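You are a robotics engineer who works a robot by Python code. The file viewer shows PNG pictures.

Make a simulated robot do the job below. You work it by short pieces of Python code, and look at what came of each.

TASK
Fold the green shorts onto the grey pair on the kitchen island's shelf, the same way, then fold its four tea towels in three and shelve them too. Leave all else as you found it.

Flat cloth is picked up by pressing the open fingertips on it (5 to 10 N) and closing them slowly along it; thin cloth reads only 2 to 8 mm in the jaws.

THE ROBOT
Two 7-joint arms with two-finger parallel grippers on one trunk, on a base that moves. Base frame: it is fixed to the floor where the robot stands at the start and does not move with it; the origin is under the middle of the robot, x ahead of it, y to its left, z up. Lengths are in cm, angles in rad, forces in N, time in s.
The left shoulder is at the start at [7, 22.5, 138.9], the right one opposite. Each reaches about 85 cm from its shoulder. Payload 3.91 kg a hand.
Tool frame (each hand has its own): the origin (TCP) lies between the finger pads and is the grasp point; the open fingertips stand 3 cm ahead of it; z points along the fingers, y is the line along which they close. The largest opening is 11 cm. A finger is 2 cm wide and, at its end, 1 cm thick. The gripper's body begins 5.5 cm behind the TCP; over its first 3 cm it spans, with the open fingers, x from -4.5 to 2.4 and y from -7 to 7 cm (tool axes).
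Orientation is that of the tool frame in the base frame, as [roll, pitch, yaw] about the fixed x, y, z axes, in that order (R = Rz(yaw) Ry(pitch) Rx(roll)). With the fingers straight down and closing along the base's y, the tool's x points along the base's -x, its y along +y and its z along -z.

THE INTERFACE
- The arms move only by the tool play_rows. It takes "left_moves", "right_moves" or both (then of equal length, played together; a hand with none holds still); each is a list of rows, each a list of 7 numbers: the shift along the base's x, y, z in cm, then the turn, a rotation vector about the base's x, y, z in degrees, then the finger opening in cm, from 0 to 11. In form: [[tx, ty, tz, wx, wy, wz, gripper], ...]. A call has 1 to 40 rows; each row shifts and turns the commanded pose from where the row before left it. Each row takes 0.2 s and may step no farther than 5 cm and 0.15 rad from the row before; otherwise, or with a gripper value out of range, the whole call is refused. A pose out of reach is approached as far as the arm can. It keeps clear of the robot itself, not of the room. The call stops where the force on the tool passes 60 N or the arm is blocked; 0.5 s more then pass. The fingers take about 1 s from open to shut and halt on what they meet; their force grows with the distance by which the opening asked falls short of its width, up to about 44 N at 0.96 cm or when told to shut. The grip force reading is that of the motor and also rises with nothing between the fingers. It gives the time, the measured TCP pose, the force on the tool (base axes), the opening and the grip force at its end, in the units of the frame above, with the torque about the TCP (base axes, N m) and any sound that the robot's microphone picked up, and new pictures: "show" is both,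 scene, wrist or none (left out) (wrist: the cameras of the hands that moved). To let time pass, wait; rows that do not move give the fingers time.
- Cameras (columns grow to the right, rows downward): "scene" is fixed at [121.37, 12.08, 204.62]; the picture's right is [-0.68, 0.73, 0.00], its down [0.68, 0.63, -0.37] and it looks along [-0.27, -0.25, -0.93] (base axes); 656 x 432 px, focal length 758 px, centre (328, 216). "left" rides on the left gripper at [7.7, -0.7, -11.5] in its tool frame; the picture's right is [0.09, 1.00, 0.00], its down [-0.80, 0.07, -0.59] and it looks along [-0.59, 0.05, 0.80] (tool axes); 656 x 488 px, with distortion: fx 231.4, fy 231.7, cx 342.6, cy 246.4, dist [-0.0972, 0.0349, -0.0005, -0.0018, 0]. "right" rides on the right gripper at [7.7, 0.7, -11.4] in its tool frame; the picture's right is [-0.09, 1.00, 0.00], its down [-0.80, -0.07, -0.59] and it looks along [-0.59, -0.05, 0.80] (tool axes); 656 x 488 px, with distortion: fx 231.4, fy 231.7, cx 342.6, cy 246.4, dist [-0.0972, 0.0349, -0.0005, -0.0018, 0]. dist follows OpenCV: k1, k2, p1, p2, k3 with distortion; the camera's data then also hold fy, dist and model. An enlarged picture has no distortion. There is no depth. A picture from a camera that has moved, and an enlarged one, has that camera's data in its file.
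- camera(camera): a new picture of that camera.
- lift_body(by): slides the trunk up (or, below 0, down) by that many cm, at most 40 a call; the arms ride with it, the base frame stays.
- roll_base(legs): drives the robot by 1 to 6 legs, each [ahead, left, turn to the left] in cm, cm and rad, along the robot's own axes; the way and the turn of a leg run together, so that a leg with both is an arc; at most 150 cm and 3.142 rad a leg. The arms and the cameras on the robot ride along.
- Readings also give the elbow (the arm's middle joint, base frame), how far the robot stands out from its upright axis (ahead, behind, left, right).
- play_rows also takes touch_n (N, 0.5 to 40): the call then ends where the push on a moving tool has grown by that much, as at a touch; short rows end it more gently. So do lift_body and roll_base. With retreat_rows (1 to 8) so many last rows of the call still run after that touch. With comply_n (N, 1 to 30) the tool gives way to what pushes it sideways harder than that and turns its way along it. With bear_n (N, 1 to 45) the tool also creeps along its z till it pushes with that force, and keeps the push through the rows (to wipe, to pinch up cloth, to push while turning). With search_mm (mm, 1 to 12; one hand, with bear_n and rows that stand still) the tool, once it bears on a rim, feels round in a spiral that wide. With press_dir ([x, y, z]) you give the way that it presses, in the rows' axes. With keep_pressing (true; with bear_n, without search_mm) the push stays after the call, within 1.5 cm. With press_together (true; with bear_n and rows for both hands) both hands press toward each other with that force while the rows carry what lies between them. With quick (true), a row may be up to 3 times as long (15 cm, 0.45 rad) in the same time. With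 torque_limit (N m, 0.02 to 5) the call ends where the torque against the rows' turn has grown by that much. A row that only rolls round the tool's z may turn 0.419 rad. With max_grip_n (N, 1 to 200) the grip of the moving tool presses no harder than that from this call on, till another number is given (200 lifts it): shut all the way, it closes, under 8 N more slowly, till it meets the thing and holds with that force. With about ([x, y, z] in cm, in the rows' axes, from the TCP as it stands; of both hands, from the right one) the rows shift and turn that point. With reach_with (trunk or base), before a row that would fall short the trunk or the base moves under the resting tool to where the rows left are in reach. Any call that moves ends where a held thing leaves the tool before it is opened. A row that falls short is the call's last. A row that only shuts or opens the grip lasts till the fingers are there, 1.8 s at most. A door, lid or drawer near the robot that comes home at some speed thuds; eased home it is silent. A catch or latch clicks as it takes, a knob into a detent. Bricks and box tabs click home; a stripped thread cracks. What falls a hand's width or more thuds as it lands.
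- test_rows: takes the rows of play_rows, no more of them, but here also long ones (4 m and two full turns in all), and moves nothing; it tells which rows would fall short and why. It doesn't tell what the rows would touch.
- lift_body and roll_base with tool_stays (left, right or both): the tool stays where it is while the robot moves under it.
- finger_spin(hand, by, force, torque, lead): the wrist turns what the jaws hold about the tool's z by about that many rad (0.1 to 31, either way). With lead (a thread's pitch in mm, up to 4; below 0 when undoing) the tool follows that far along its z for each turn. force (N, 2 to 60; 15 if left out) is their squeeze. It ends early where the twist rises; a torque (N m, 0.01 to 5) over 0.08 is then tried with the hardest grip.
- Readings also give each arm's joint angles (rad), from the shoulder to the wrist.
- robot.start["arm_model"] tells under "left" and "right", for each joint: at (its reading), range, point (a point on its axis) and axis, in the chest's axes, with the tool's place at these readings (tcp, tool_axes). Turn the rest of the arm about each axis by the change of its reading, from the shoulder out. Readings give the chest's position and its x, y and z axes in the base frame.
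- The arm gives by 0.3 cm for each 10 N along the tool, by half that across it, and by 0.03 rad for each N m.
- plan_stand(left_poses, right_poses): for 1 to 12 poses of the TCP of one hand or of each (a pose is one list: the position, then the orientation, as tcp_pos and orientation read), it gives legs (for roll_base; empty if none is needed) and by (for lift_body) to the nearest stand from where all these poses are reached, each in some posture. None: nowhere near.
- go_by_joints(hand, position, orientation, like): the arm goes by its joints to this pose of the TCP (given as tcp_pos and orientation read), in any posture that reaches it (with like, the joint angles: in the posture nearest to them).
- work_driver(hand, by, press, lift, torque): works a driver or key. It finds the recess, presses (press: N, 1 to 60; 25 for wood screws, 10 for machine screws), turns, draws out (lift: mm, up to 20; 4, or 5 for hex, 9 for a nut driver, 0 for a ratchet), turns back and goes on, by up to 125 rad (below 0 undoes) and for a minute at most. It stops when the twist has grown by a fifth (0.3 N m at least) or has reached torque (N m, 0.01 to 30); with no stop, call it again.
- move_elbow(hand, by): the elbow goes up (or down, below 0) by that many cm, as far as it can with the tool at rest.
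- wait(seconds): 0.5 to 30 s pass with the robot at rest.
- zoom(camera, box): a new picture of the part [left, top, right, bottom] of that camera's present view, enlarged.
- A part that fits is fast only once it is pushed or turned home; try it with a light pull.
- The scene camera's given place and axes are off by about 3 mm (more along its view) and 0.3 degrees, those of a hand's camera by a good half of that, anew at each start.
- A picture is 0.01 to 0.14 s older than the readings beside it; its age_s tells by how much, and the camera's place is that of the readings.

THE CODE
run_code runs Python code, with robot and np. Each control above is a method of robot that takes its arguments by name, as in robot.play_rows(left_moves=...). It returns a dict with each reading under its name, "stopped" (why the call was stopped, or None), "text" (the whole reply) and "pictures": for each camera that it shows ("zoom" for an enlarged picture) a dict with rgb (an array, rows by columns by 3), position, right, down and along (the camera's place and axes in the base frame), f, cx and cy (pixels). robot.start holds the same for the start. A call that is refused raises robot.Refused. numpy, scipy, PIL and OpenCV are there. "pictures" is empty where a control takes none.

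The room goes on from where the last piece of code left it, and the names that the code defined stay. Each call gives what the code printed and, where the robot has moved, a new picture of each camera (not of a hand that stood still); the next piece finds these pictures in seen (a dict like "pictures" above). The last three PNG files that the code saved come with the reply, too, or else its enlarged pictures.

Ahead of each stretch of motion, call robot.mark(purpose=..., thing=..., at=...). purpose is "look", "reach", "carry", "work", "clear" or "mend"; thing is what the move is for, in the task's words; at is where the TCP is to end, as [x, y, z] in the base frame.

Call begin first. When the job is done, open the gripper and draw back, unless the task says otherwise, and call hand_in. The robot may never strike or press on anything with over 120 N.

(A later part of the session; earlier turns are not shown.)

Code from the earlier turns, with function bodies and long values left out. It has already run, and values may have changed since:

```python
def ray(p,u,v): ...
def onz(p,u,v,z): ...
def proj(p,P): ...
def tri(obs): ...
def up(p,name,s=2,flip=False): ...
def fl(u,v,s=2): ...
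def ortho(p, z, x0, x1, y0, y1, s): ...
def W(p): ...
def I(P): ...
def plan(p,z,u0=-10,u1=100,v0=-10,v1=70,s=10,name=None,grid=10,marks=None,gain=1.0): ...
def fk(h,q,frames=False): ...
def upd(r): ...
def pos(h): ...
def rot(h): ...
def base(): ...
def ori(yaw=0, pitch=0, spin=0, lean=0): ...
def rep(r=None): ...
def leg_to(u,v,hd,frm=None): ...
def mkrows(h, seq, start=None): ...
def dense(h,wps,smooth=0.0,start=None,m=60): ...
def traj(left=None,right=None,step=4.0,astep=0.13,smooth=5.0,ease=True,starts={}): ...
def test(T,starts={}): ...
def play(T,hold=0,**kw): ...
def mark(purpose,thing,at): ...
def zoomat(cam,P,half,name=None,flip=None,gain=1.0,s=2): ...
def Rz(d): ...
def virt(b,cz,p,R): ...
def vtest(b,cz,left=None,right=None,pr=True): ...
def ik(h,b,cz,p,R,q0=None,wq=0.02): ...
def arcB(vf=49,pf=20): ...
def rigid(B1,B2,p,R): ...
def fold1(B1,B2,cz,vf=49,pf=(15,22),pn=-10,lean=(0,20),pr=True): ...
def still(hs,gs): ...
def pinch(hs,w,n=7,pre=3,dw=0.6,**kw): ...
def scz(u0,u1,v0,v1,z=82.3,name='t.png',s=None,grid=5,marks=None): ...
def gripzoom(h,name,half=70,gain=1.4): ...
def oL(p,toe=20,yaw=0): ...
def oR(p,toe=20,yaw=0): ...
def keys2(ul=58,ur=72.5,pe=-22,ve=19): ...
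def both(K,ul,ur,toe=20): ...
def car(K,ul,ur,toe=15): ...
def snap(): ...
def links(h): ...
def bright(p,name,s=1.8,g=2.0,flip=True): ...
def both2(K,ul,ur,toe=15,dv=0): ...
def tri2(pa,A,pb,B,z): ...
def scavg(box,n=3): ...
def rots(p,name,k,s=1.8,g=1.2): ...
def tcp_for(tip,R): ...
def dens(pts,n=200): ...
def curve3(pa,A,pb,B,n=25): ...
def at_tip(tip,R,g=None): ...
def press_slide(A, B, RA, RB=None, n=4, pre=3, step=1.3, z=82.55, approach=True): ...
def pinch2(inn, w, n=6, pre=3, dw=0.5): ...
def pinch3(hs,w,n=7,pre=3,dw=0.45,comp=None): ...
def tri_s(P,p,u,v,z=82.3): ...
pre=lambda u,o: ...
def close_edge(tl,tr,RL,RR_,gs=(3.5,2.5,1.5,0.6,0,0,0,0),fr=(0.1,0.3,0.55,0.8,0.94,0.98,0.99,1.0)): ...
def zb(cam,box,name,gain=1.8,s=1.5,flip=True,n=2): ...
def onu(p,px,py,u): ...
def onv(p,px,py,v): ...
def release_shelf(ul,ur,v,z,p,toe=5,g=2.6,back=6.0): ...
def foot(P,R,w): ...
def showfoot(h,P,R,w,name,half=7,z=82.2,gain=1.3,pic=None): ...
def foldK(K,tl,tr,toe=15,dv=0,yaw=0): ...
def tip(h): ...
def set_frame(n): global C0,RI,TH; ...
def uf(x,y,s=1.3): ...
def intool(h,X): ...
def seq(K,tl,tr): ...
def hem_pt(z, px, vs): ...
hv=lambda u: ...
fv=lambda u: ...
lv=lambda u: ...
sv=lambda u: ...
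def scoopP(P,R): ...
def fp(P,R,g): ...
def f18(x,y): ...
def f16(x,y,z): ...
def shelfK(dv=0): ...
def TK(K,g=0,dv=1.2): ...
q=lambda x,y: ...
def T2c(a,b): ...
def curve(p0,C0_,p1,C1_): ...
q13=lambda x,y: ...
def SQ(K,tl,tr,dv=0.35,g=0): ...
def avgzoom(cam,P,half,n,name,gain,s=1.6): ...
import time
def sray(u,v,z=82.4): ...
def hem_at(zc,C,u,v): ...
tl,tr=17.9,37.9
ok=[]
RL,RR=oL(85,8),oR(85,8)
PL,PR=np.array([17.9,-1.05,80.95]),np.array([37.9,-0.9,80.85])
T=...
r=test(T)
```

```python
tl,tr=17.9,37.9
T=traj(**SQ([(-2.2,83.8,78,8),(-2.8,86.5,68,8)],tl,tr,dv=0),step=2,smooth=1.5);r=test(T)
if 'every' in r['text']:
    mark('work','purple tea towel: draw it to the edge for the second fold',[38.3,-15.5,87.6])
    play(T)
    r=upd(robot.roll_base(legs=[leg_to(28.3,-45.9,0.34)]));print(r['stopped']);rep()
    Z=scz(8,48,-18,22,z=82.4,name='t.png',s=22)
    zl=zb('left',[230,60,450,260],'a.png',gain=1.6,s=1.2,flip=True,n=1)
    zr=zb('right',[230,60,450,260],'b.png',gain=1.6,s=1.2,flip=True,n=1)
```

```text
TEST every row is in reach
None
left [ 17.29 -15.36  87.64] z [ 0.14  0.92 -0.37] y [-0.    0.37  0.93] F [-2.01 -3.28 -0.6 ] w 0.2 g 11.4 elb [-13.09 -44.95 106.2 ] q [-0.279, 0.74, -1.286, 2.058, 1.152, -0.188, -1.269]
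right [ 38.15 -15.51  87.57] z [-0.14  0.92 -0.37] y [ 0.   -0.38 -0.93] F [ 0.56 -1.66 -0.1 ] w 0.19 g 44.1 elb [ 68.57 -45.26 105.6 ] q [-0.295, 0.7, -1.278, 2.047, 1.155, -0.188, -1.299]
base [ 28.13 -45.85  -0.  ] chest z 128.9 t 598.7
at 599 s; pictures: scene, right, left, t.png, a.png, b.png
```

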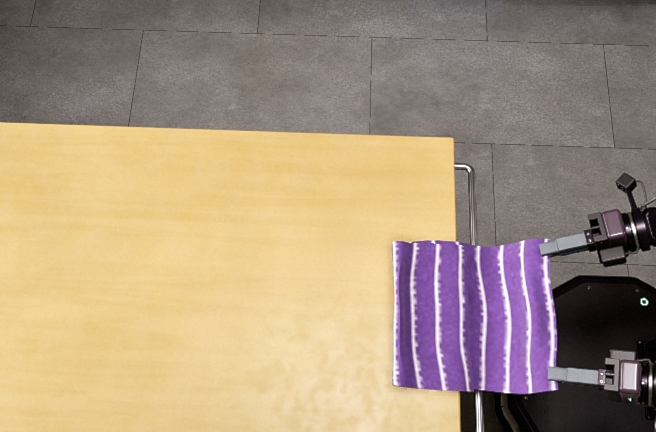

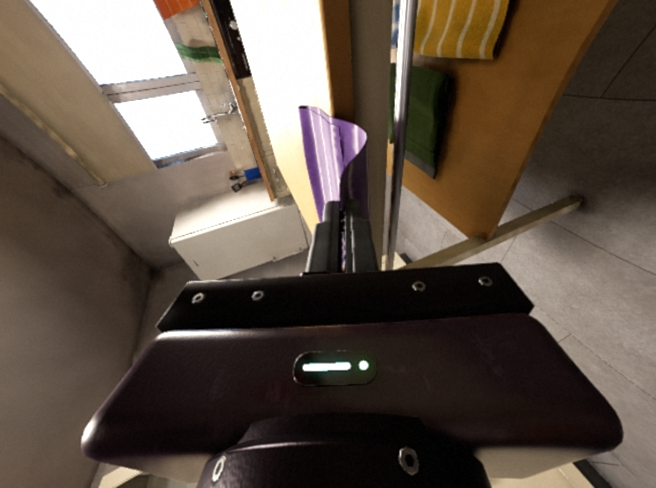

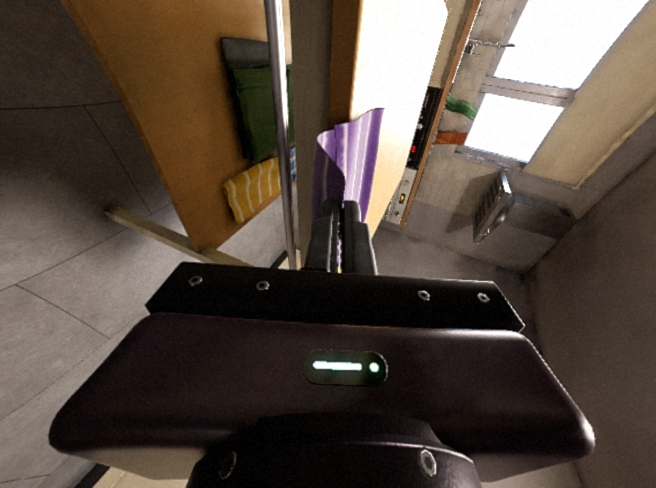

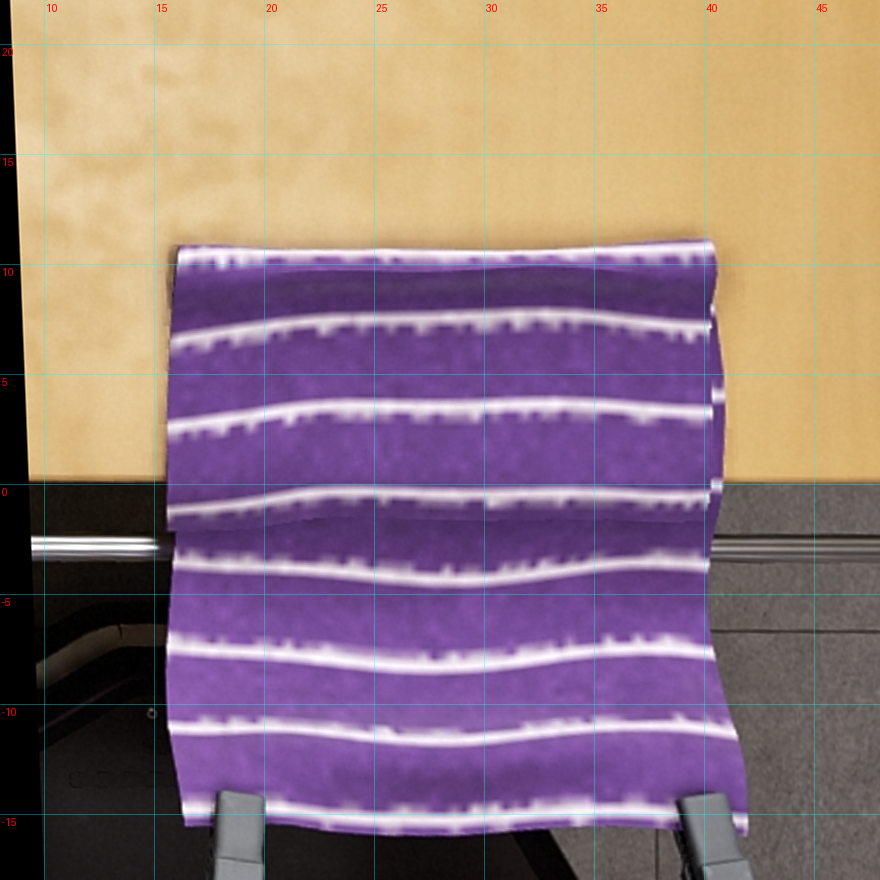

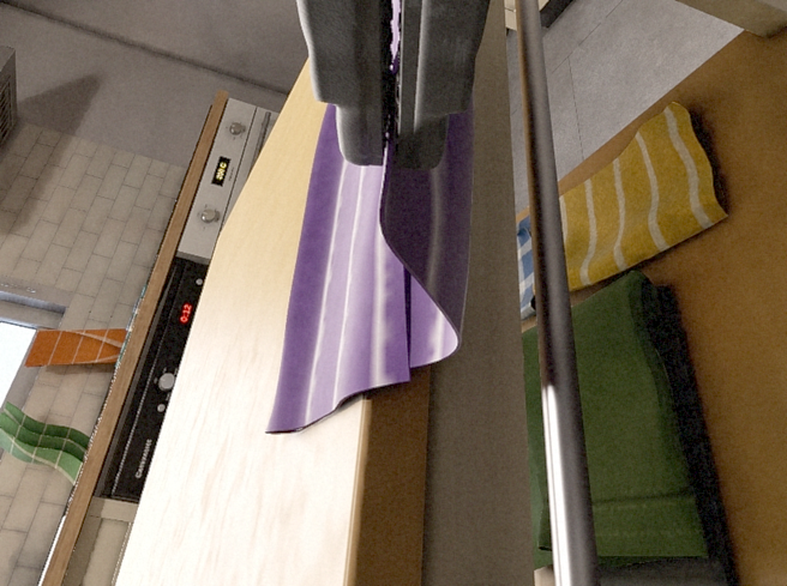

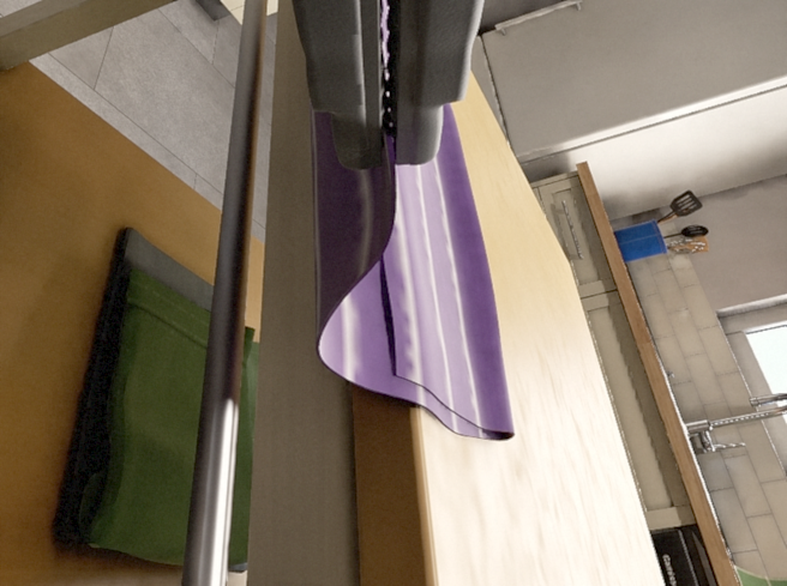

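```python
tl,tr=17.9,37.9
for pe,pm in [(-28,0),(-25,5),(-22,5),(-22,10),(-18,8)]:
    K=[(-12.5,88.0,64,8),(-7,92.5,50,9),(-1,94,25+pm,10),(3.5,91.2,pm,10),(6.7,87.3,pe*.6,8),(8.6,83.7,pe,8)]
    T=traj(**SQ(K,tl,tr,dv=0),step=2.5,smooth=2);print(pe,pm,len(T['left']));r=test(T)
    if 'every' in r['text']: break
```

```text
-28 0 16
TEST every row is in reach
at 599 s; pictures: scene
```

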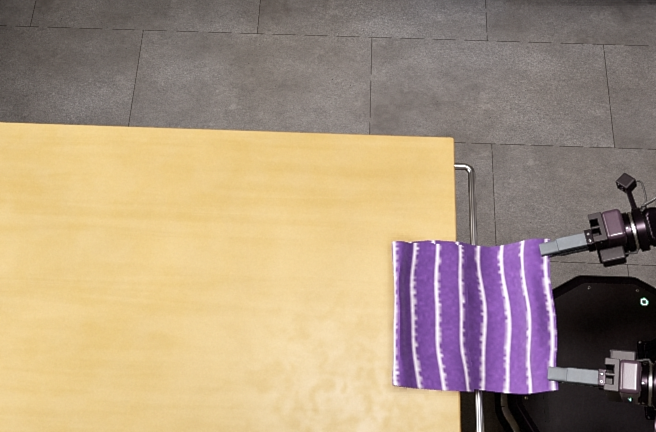

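```python
K=[(-12.5,88.0,64,8),(-7,92.5,50,9),(-1,94,25,10),(3.5,91.2,0,10),(6.7,87.4,-17,8),(8.5,84.0,-28,8)]
T=traj(**SQ(K,tl,tr,dv=0),step=2.5,smooth=2);r=test(T)
if 'every' in r['text']:
    mark('work','purple tea towel: fold the near third over',T['right'][-1][0])
    play(T);rep()
    zl=zb('left',[220,110,440,270],'a.png',gain=1.6,s=1.4,flip=True,n=2)
    zr=zb('right',[250,110,470,270],'b.png',gain=1.6,s=1.4,flip=True,n=2)
    Z=scz(8,48,-10,20,z=82.6,name='t.png',s=24)
```

```text
TEST left hand would fall short: row 13, 14 (row 13: the arm would meet the robot's body; short by 0.4 cm and 0.017 rad; another posture of the arm reaches the last pose; with reach_with the robot looks for a place from which the rows are in reach)
right hand would fall short: row 14 (row 14: the arm would meet the robot's body; short by 2.2 cm and 0.105 rad; another posture of the arm reaches the last pose; with reach_with the robot looks for a place from which the rows are in reach)
at 599 s; pictures: scene
```

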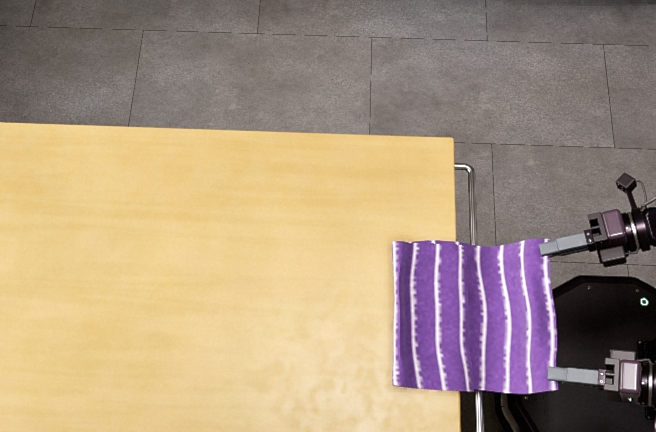

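```python
res={}
for pe in (-27,):
 for p1,pm,p2 in [(25,0,-17),(30,8,-12),(32,14,-6),(35,20,0),(20,-5,-18),(15,-8,-20)]:
  row=[]
  for toe in (6,10,14):
    K=[(-12.5,88.0,64,8),(-7,92.5,50,9),(-1,94,p1,toe),(3.5,91.2,pm,toe),(6.7,87.4,p2,toe),(8.5,84.0,pe,toe)]
    T=traj(**SQ(K,tl,tr,dv=0),step=2.5,smooth=2)
    r=robot.test_rows(**{h+'_moves':mkrows(h,w) for h,w in T.items()});row.append('ok' if 'every' in r['text'] else r['text'][:95].replace(' hand would fall short',''))
  print(pe,p1,pm,p2,row)
```

```text
-27 25 0 -17 ["left: row 13 (row 13: the arm would meet the robot's body; short by 0.6 c", "left: row 13, 14 (row 13: the arm would meet the robot's body; short by 0", 'left: row 16 (row 16: joint 3 at its end (1 is at the shoulder); short by']
-27 30 8 -12 ['ok', 'ok', 'left: row 16 (row 16: joint 3 at its end (1 is at the shoulder); short by']
-27 32 14 -6 ['ok', 'left: row 16 (row 16: joint 3 at its end (1 is at the shoulder); short by', "left: row 15 (row 15: the arm can't take that pose from this posture; sho"]
-27 35 20 0 ['ok', 'left: row 17 (row 17: joint 3 at its end (1 is at the shoulder); short by', 'left: row 17 (row 17: joint 3 at its end (1 is at the shoulder); short by']
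-27 20 -5 -18 ['left: row 13, 14, 15, 16, 17 (row 13: joint 6 at its end (1 is at the sho', "left: row 13, 14, 15 (row 13: the arm would meet the robot's body; short ", 'left: row 17 (row 17: joint 3 at its end (1 is at the shoulder); short by']
-27 15 -8 -20 ['left: row 12, 13, 14, 15 (row 12: joint 6 at its end (1 is at the shoulde', 'left: row 12, 13, 14, 15 (row 12: joint 6 at its end (1 is at the shoulde', 'left: row 17 (row 17: joint 3 at its end (1 is at the shoulder); short by']
at 599 s; pictures: scene
```

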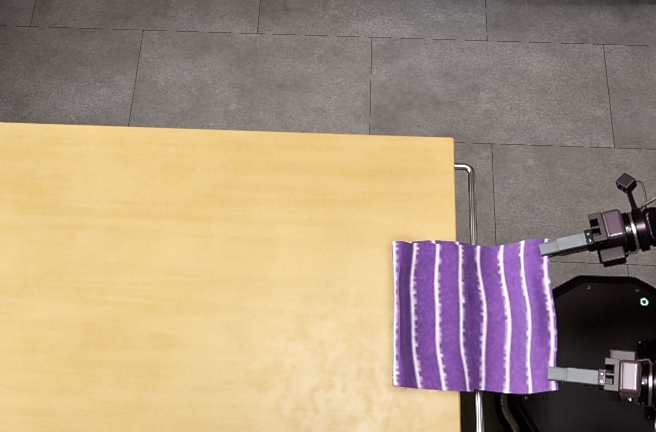

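```python
toe=6
K=[(-12.5,88.0,64,8),(-7,92.5,50,8),(-1,94,32,toe),(3.5,91.2,12,toe),(6.7,87.4,-8,toe),(8.5,84.0,-25,toe)]
T=traj(**SQ(K,tl,tr,dv=0),step=2.5,smooth=2);r=test(T)
if 'every' in r['text']:
    mark('work','purple tea towel: fold the near third over',T['right'][-1][0])
    play(T);rep()
    zl=zb('left',[220,110,440,270],'a.png',gain=1.6,s=1.4,flip=True,n=2)
    zr=zb('right',[250,110,470,270],'b.png',gain=1.6,s=1.4,flip=True,n=2)
    Z=scz(8,48,-10,20,z=82.6,name='t.png',s=24)
```

```text
TEST every row is in reach
left [17.59  9.88 86.67] z [ 0.11 -0.42 -0.9 ] y [ 0.01  0.91 -0.42] F [ 0.64 -0.02  1.1 ] w 0.2 g 11.8 elb [ 11.26 -18.28 107.8 ] q [0.707, -0.188, -0.005, 0.81, 0.079, -1.941, -1.478]
right [38.19  9.94 86.63] z [-0.11 -0.42 -0.9 ] y [ 0.   -0.91  0.42] F [ 0.32 -0.4  -0.2 ] w 0.19 g 43.7 elb [ 44.94 -18.11 107.8 ] q [0.709, -0.19, -0.038, 0.805, 0.173, -1.936, -1.548]
base [ 28.13 -45.85  -0.  ] chest z 128.85 t 603.0
at 603 s; pictures: scene, right, left, a.png, b.png, t.png
```

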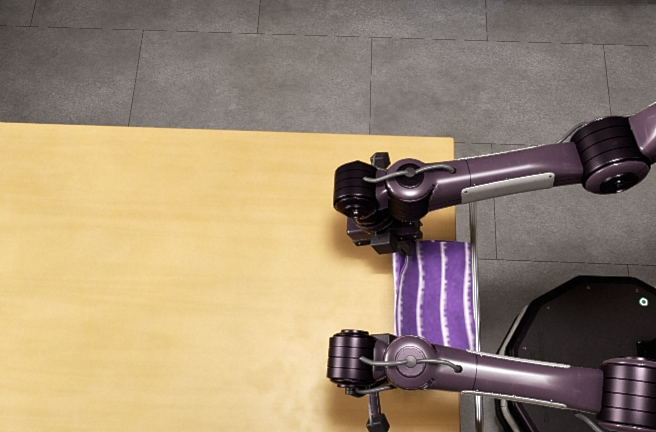

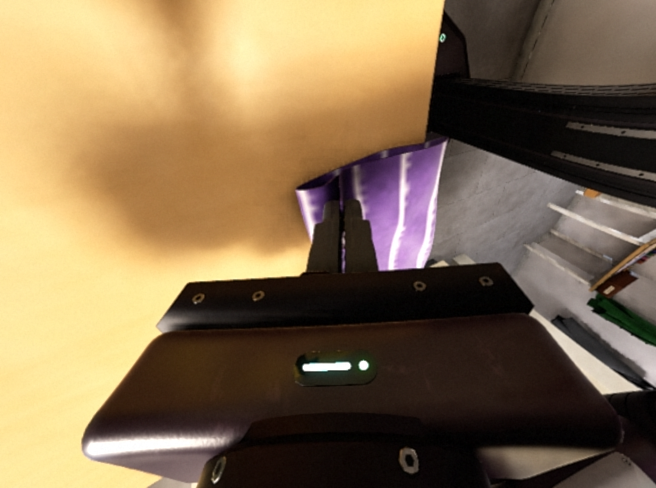

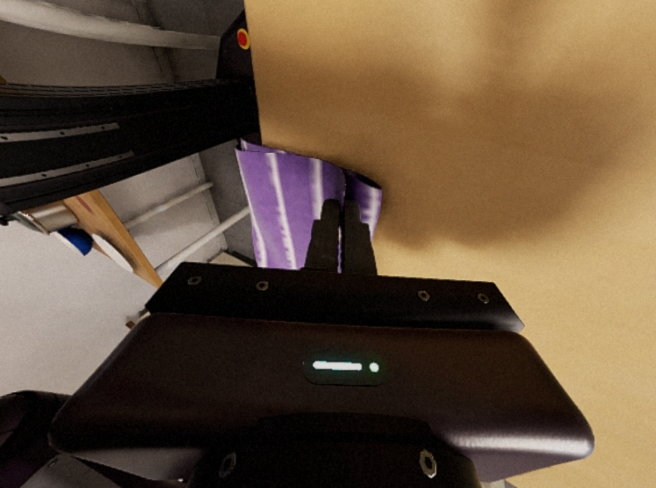

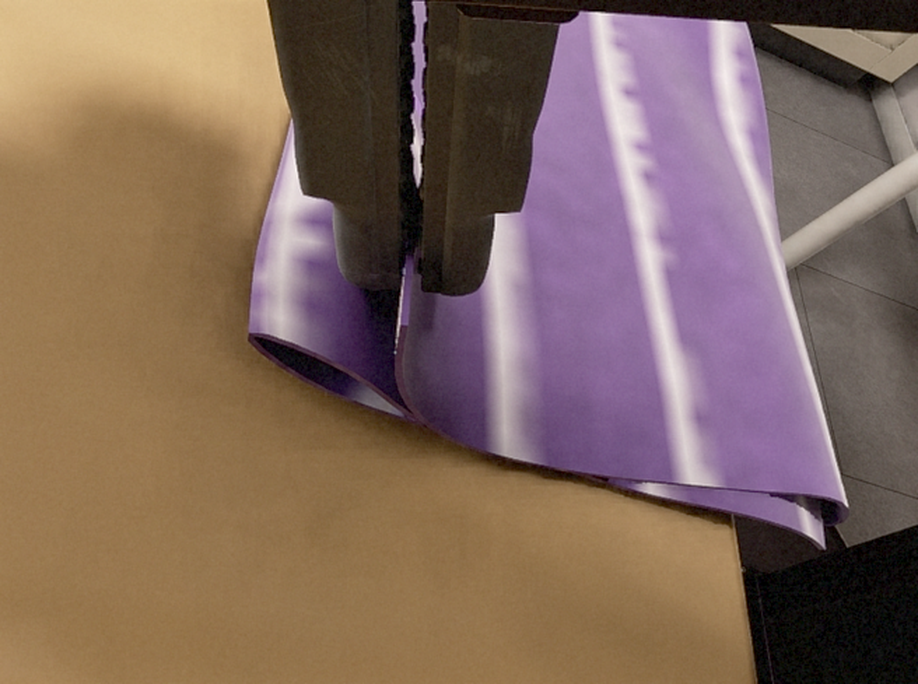

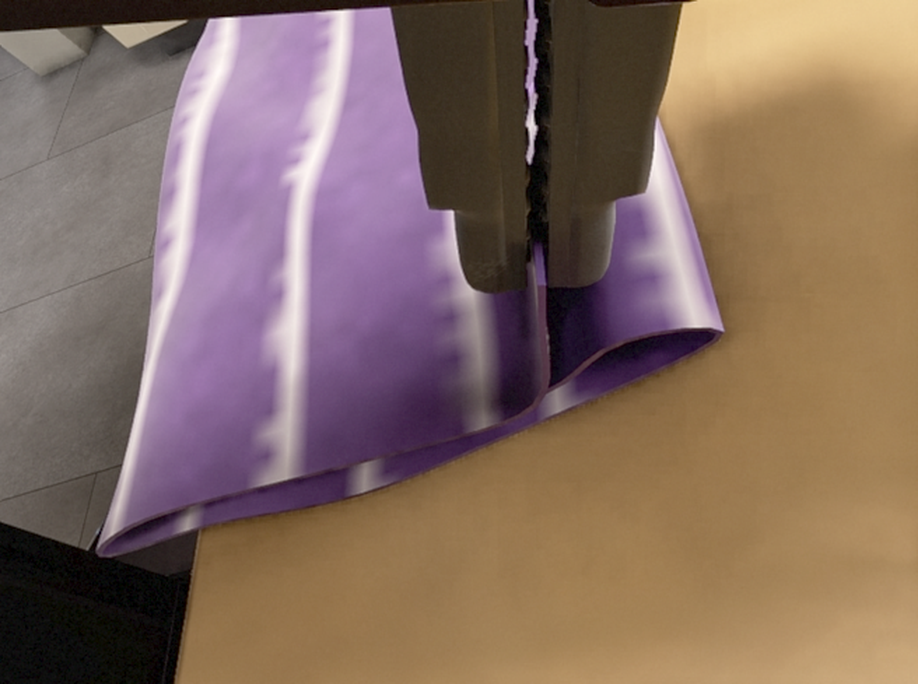

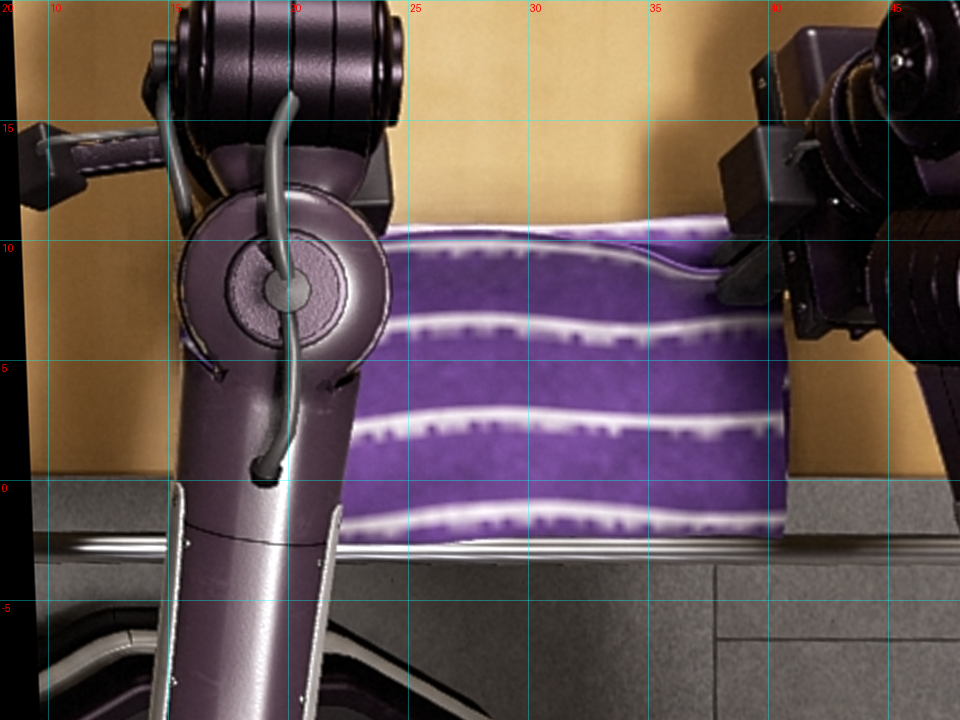

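```python
def G(K,ul,ur): return dict(left=[at_tip([ul,v,z],oL(p,t),g) for v,z,p,t,g in K],right=[at_tip([ur,v,z],oR(p,t),g) for v,z,p,t,g in K])
T1=G([(8.55,84.35,-25,6,1.2),(8.7,84.7,-24,6,2.6),(9.0,84.8,-23,6,3.2),(9.5,84.9,-21,6,3.4),(10.2,85.2,-18,6,3.4),(10.5,86.2,-14,6,3.4)],tl,tr)
st={h:T1[h][-1] for h in T1}
T2=traj(**G([(9,89,2,6,3.6),(2,90,35,6,4.2),(-5,87,68,6,4.6),(-6.5,82.2,88,6,4.6)],18.3,37.6),step=3.5,smooth=3,starts=st)
T={h:T1[h]+T2[h] for h in T1};r=test(T)
if 'every' in r['text']:
    mark('reach','folded purple tea towel',tcp_for([37.6,-0.6,82.4],oR(88,5)))
    play(T);rep()
    zl=zb('left',[250,100,450,280],'a.png',gain=1.9,s=1.6,flip=True,n=2)
    zr=zb('right',[230,100,430,280],'b.png',gain=1.9,s=1.6,flip=True,n=2)
    Z=scz(8,48,-10,20,z=82.6,name='t.png',s=24)
```

```text
TEST every row is in reach
left [17.98 -9.66 82.3 ] z [ 0.11  0.99 -0.03] y [-0.    0.03  1.  ] F [-1.9  -3.77 -1.8 ] w 4.7 g 0.0 elb [ -4.61 -46.41 101.7 ] q [-0.305, 0.407, -1.011, 1.527, 1.031, 0.319, -1.136]
right [37.92 -9.65 82.32] z [-0.1   0.99 -0.03] y [-0.01 -0.03 -1.  ] F [-0.01 -0.78  0.9 ] w 4.51 g 0.1 elb [ 59.9  -47.72 101.7 ] q [-0.361, 0.365, -0.929, 1.543, 0.96, 0.358, -1.185]
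base [ 28.12 -45.84  -0.  ] chest z 128.9 t 607.5
at 608 s; pictures: scene, right, left, a.png, b.png, t.png
```

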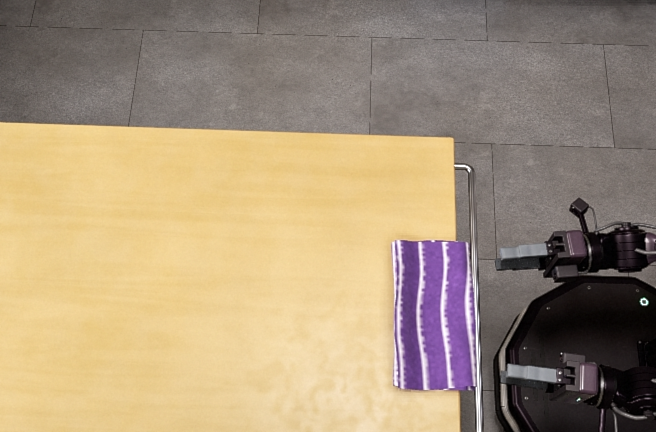

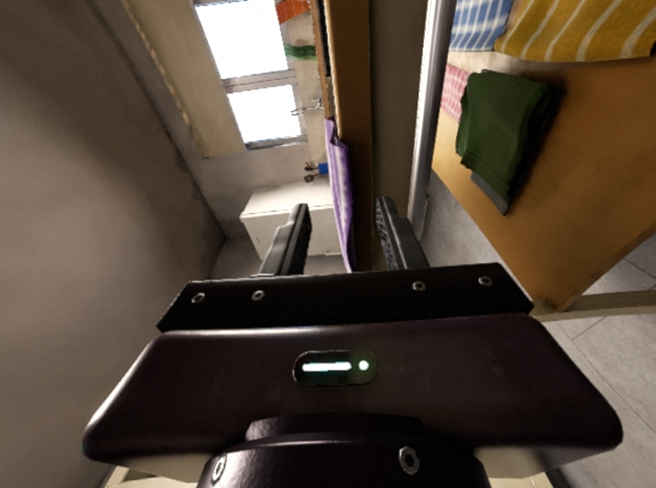

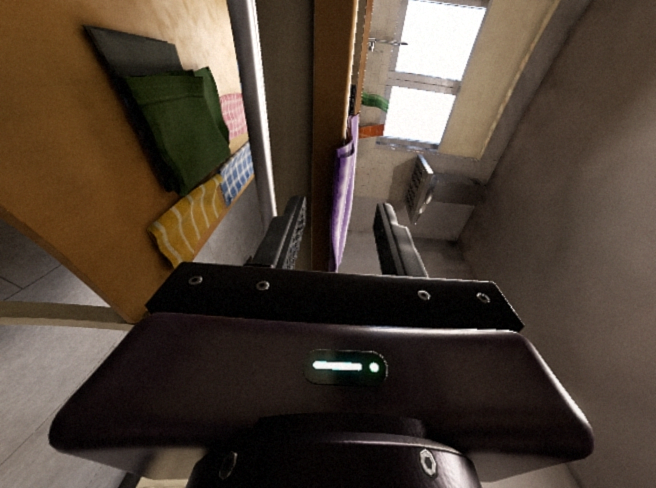

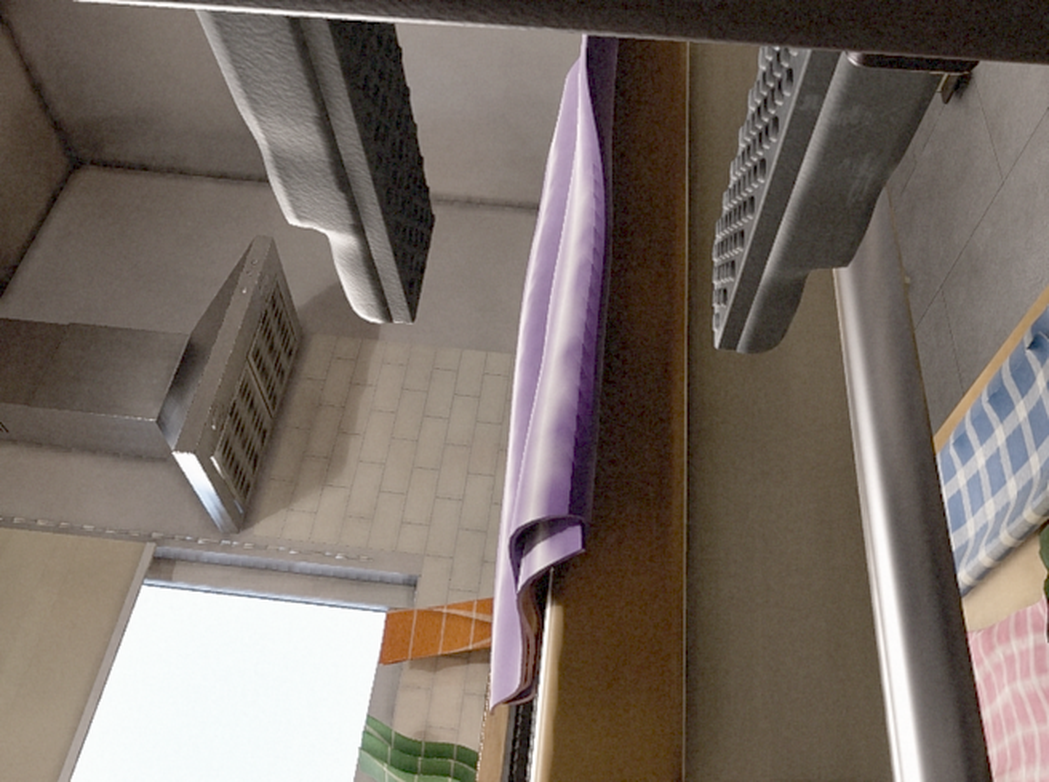

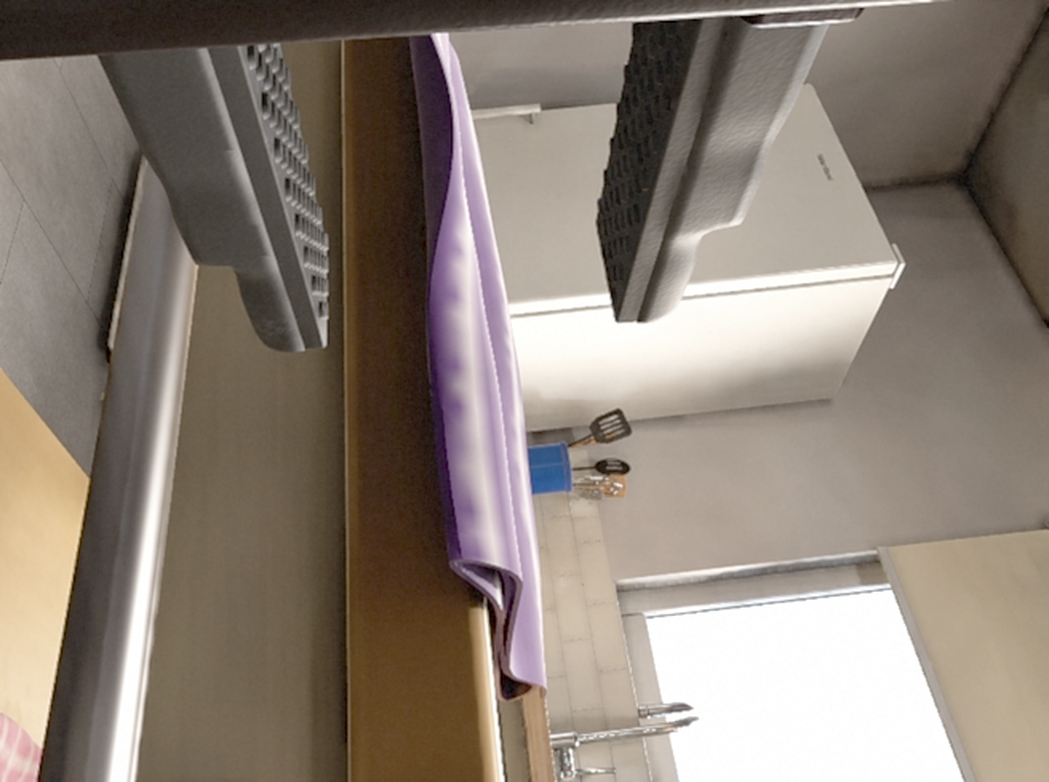

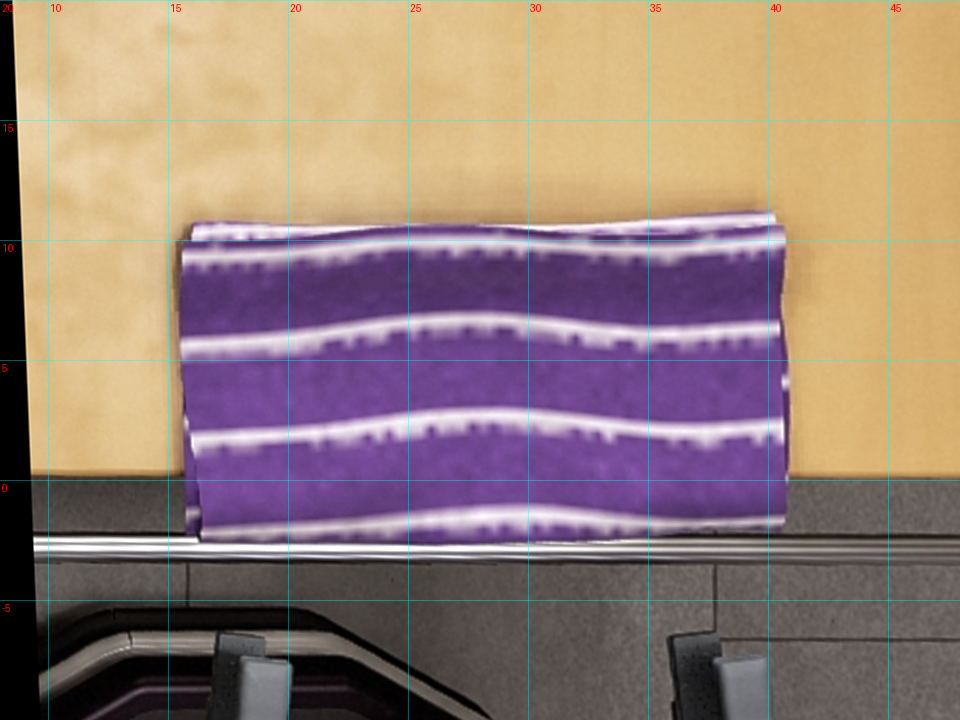

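```python
ul,ur=18.3,37.8
RL,RR=oL(89,5),oR(89,5)
T=traj(left=[at_tip([ul,-0.65,82.05],RL,4.4)],right=[at_tip([ur,-0.65,82.05],RR,4.4)],step=1.8);r=test(T)
if 'every' in r['text']:
    r=play(T)
    if not r['stopped']:
        close_edge([ul,-0.45,82.4],[ur,-0.45,82.4],RL,RR,gs=(3.6,2.7,1.8,0.9,0,0,0),fr=(0.15,0.35,0.55,0.75,0.88,0.95,1.0));rep()
    zl=zb('left',[270,120,430,260],'a.png',gain=1.9,s=1.2,flip=True,n=2)
    zr=zb('right',[255,120,415,260],'b.png',gain=1.9,s=1.2,flip=True,n=2)
    Z=scz(8,48,-10,20,z=82.6,name='t.png',s=22)
```

```text
TEST every row is in reach
left [18.06 -3.47 82.4 ] z [ 0.08  1.   -0.02] y [0.   0.02 1.  ] F [-2.   -4.34 -1.2 ] w 0.42 g 33.2 elb [ -2.95 -43.23 100.4 ] q [-0.188, 0.347, -0.96, 1.449, 0.96, 0.262, -1.134]
right [38.07 -3.41 82.5 ] z [-0.08  1.   -0.02] y [ 0.01 -0.02 -1.  ] F [ 1.19  0.16 -1.  ] w 0.38 g 31.2 elb [ 58.57 -44.34 100.4 ] q [-0.237, 0.318, -0.881, 1.47, 0.892, 0.293, -1.192]
base [ 28.13 -45.85  -0.  ] chest z 128.89 t 611.7
at 612 s; pictures: scene, right, left, a.png, b.png, t.png
```

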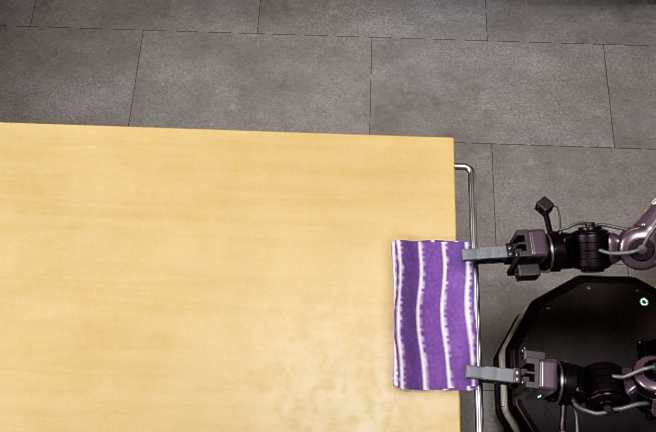

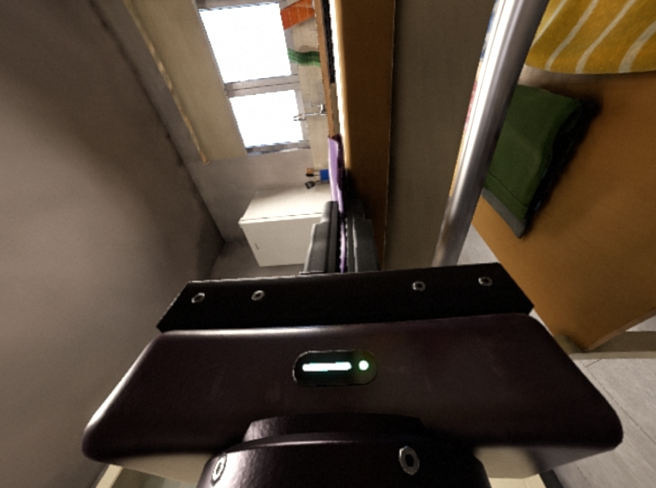

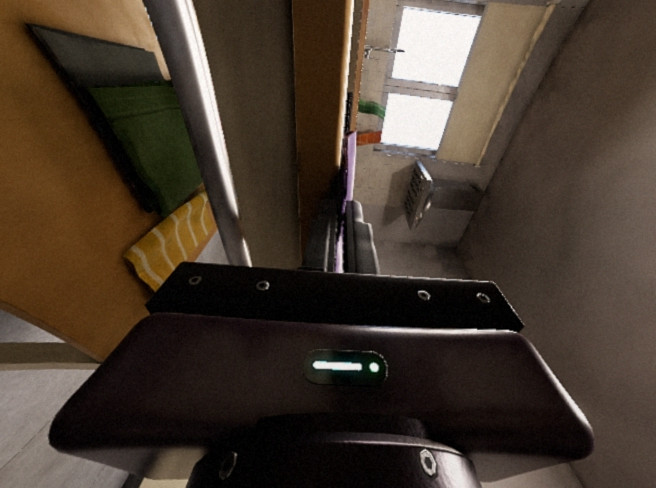

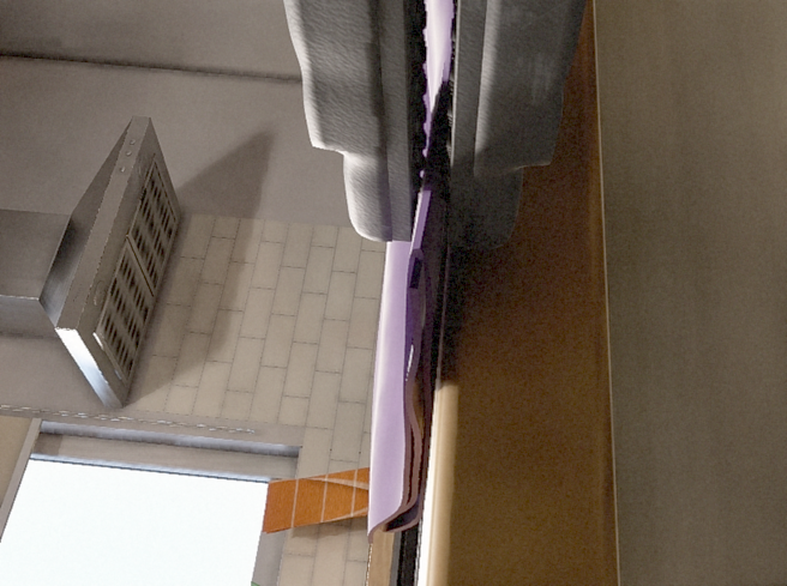

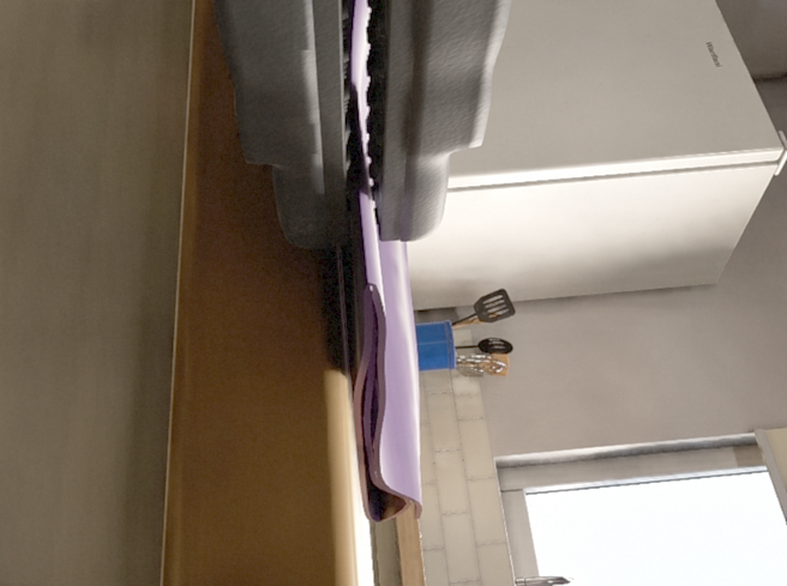

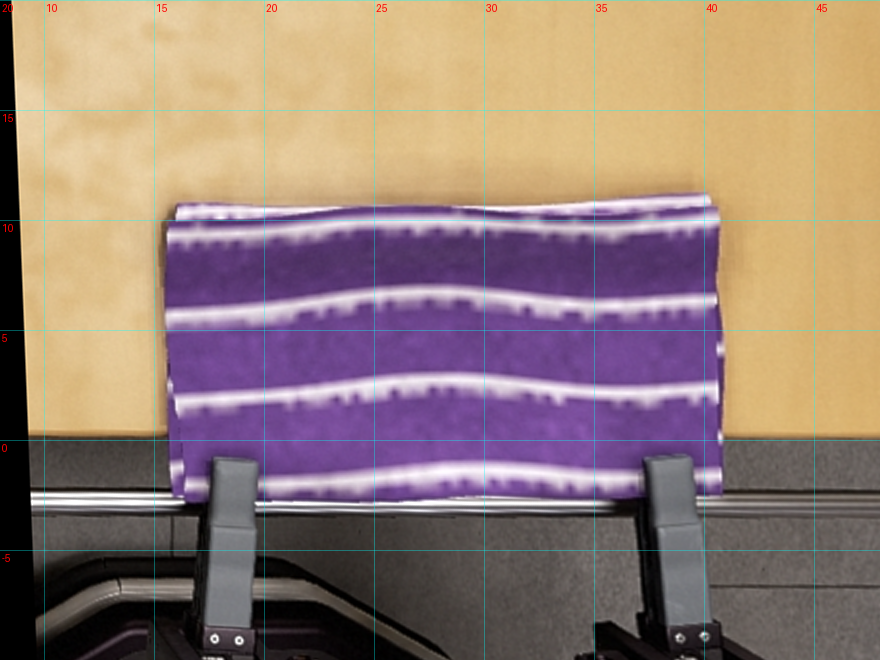

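```python
ulc,urc=pos('left')[0],pos('right')[0]
for vv in (-12.5,-11.5):
    T=traj(**both([(-4.3,87,86,0),(-7,93,84,0),(vv,96.5,82,0)],ulc,urc,5),step=3);r=test(T)
    if 'every' in r['text']: break
if 'every' in r['text']:
    mark('carry','folded purple tea towel to the shelf',T['right'][-1][0])
    play(T);rep();time.sleep(1)
    zl=zb('left',[180,90,400,270],'a.png',gain=2.0,s=1.4,flip=True,n=1)
    zr=zb('right',[290,90,510,270],'b.png',gain=2.0,s=1.4,flip=True,n=1)
```

```text
TEST every row is in reach
left [ 18.06 -12.55  96.55] z [ 0.08  0.99 -0.13] y [-0.    0.13  0.99] F [-2.64 -4.32 -2.3 ] w 0.42 g 33.3 elb [-10.37 -48.84 105.5 ] q [-0.436, 0.623, -1.089, 2.192, 1.1, 0.033, -1.517]
right [ 38.01 -12.53  96.56] z [-0.09  0.99 -0.12] y [-0.   -0.13 -0.99] F [-0.09  0.21 -1.5 ] w 0.38 g 32.0 elb [ 65.67 -50.81 105.8 ] q [-0.524, 0.576, -0.995, 2.194, 1.012, 0.075, -1.539]
base [ 28.13 -45.85  -0.  ] chest z 128.93 t 613.5
at 615 s; pictures: scene, right, left, a.png, b.png
```

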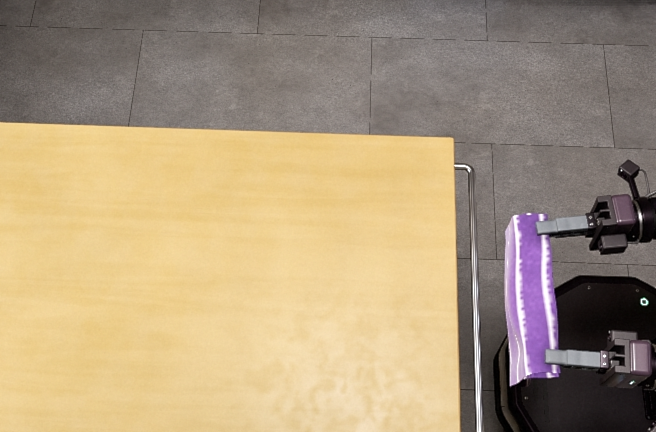

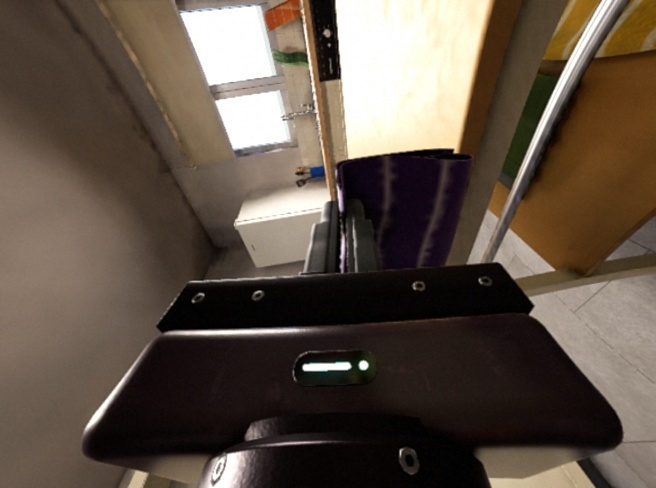

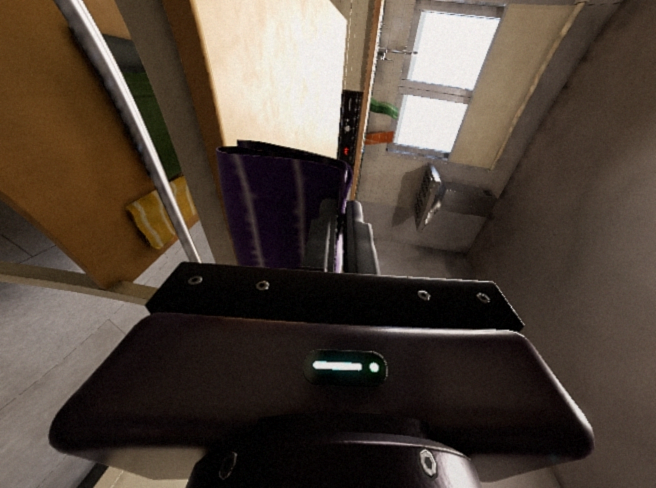

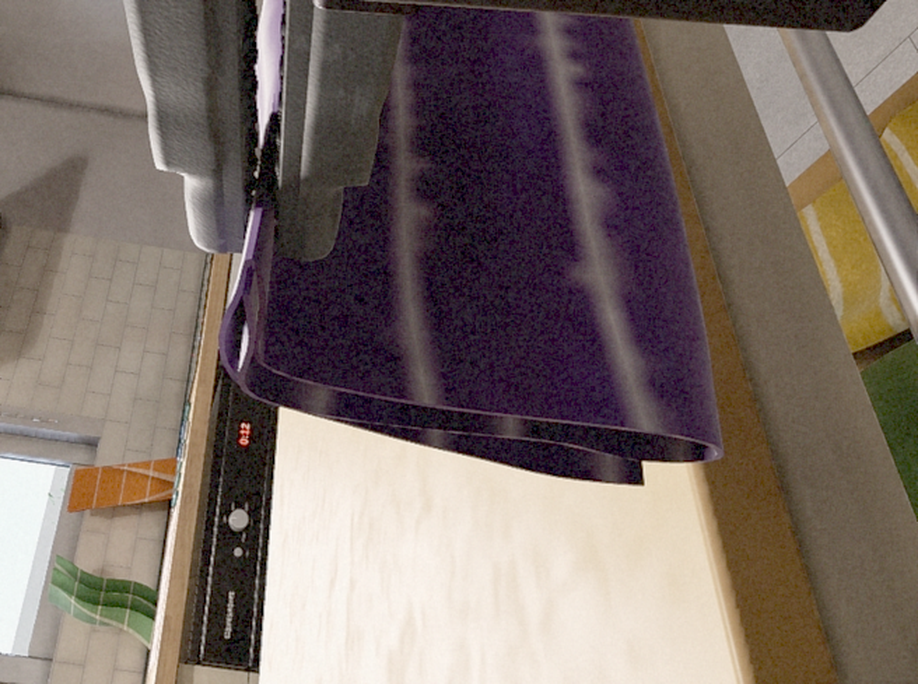

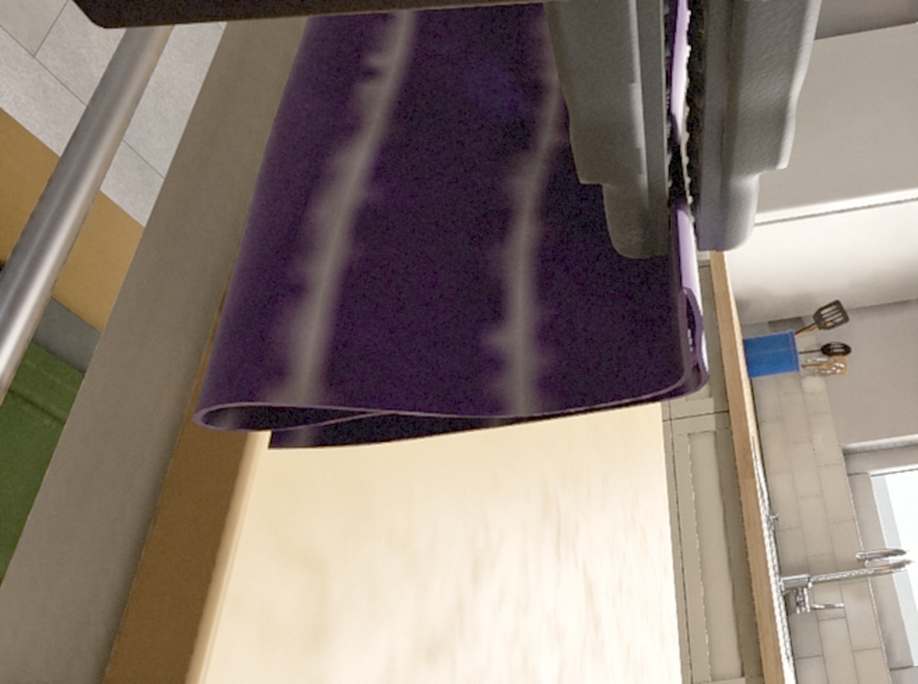

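```python
mark('carry','folded purple tea towel to the shelf',[38,-12.5,57.6])
r=upd(robot.lift_body(by=-39));print(r['stopped']);rep()
pl=robot.camera(camera='left')['pictures']['left'];pr_=robot.camera(camera='right')['pictures']['right']
plan(pl,42.1,-2,62,-6,44,15,name='a.png',grid=5,gain=1.5)
plan(pr_,42.1,-2,62,-6,44,15,name='b.png',grid=5,gain=1.5);
```

```text
None
left [ 18.04 -12.53  57.55] z [ 0.08  0.99 -0.13] y [-0.    0.13  0.99] F [-1.58 -3.39 -0.7 ] w 0.42 g 32.7 elb [-10.39 -48.71  66.5 ] q [-0.431, 0.627, -1.094, 2.19, 1.105, 0.031, -1.515]
right [ 38.02 -12.53  57.6 ] z [-0.09  0.99 -0.14] y [-0.   -0.14 -0.99] F [ 0.43 -0.11 -1.1 ] w 0.38 g 31.8 elb [ 65.8  -50.66  66.8 ] q [-0.515, 0.581, -1.004, 2.199, 1.021, 0.059, -1.543]
base [ 28.12 -45.84  -0.  ] chest z 89.94 t 620.4
at 620 s; pictures: scene, right, left, a.png, b.png
```

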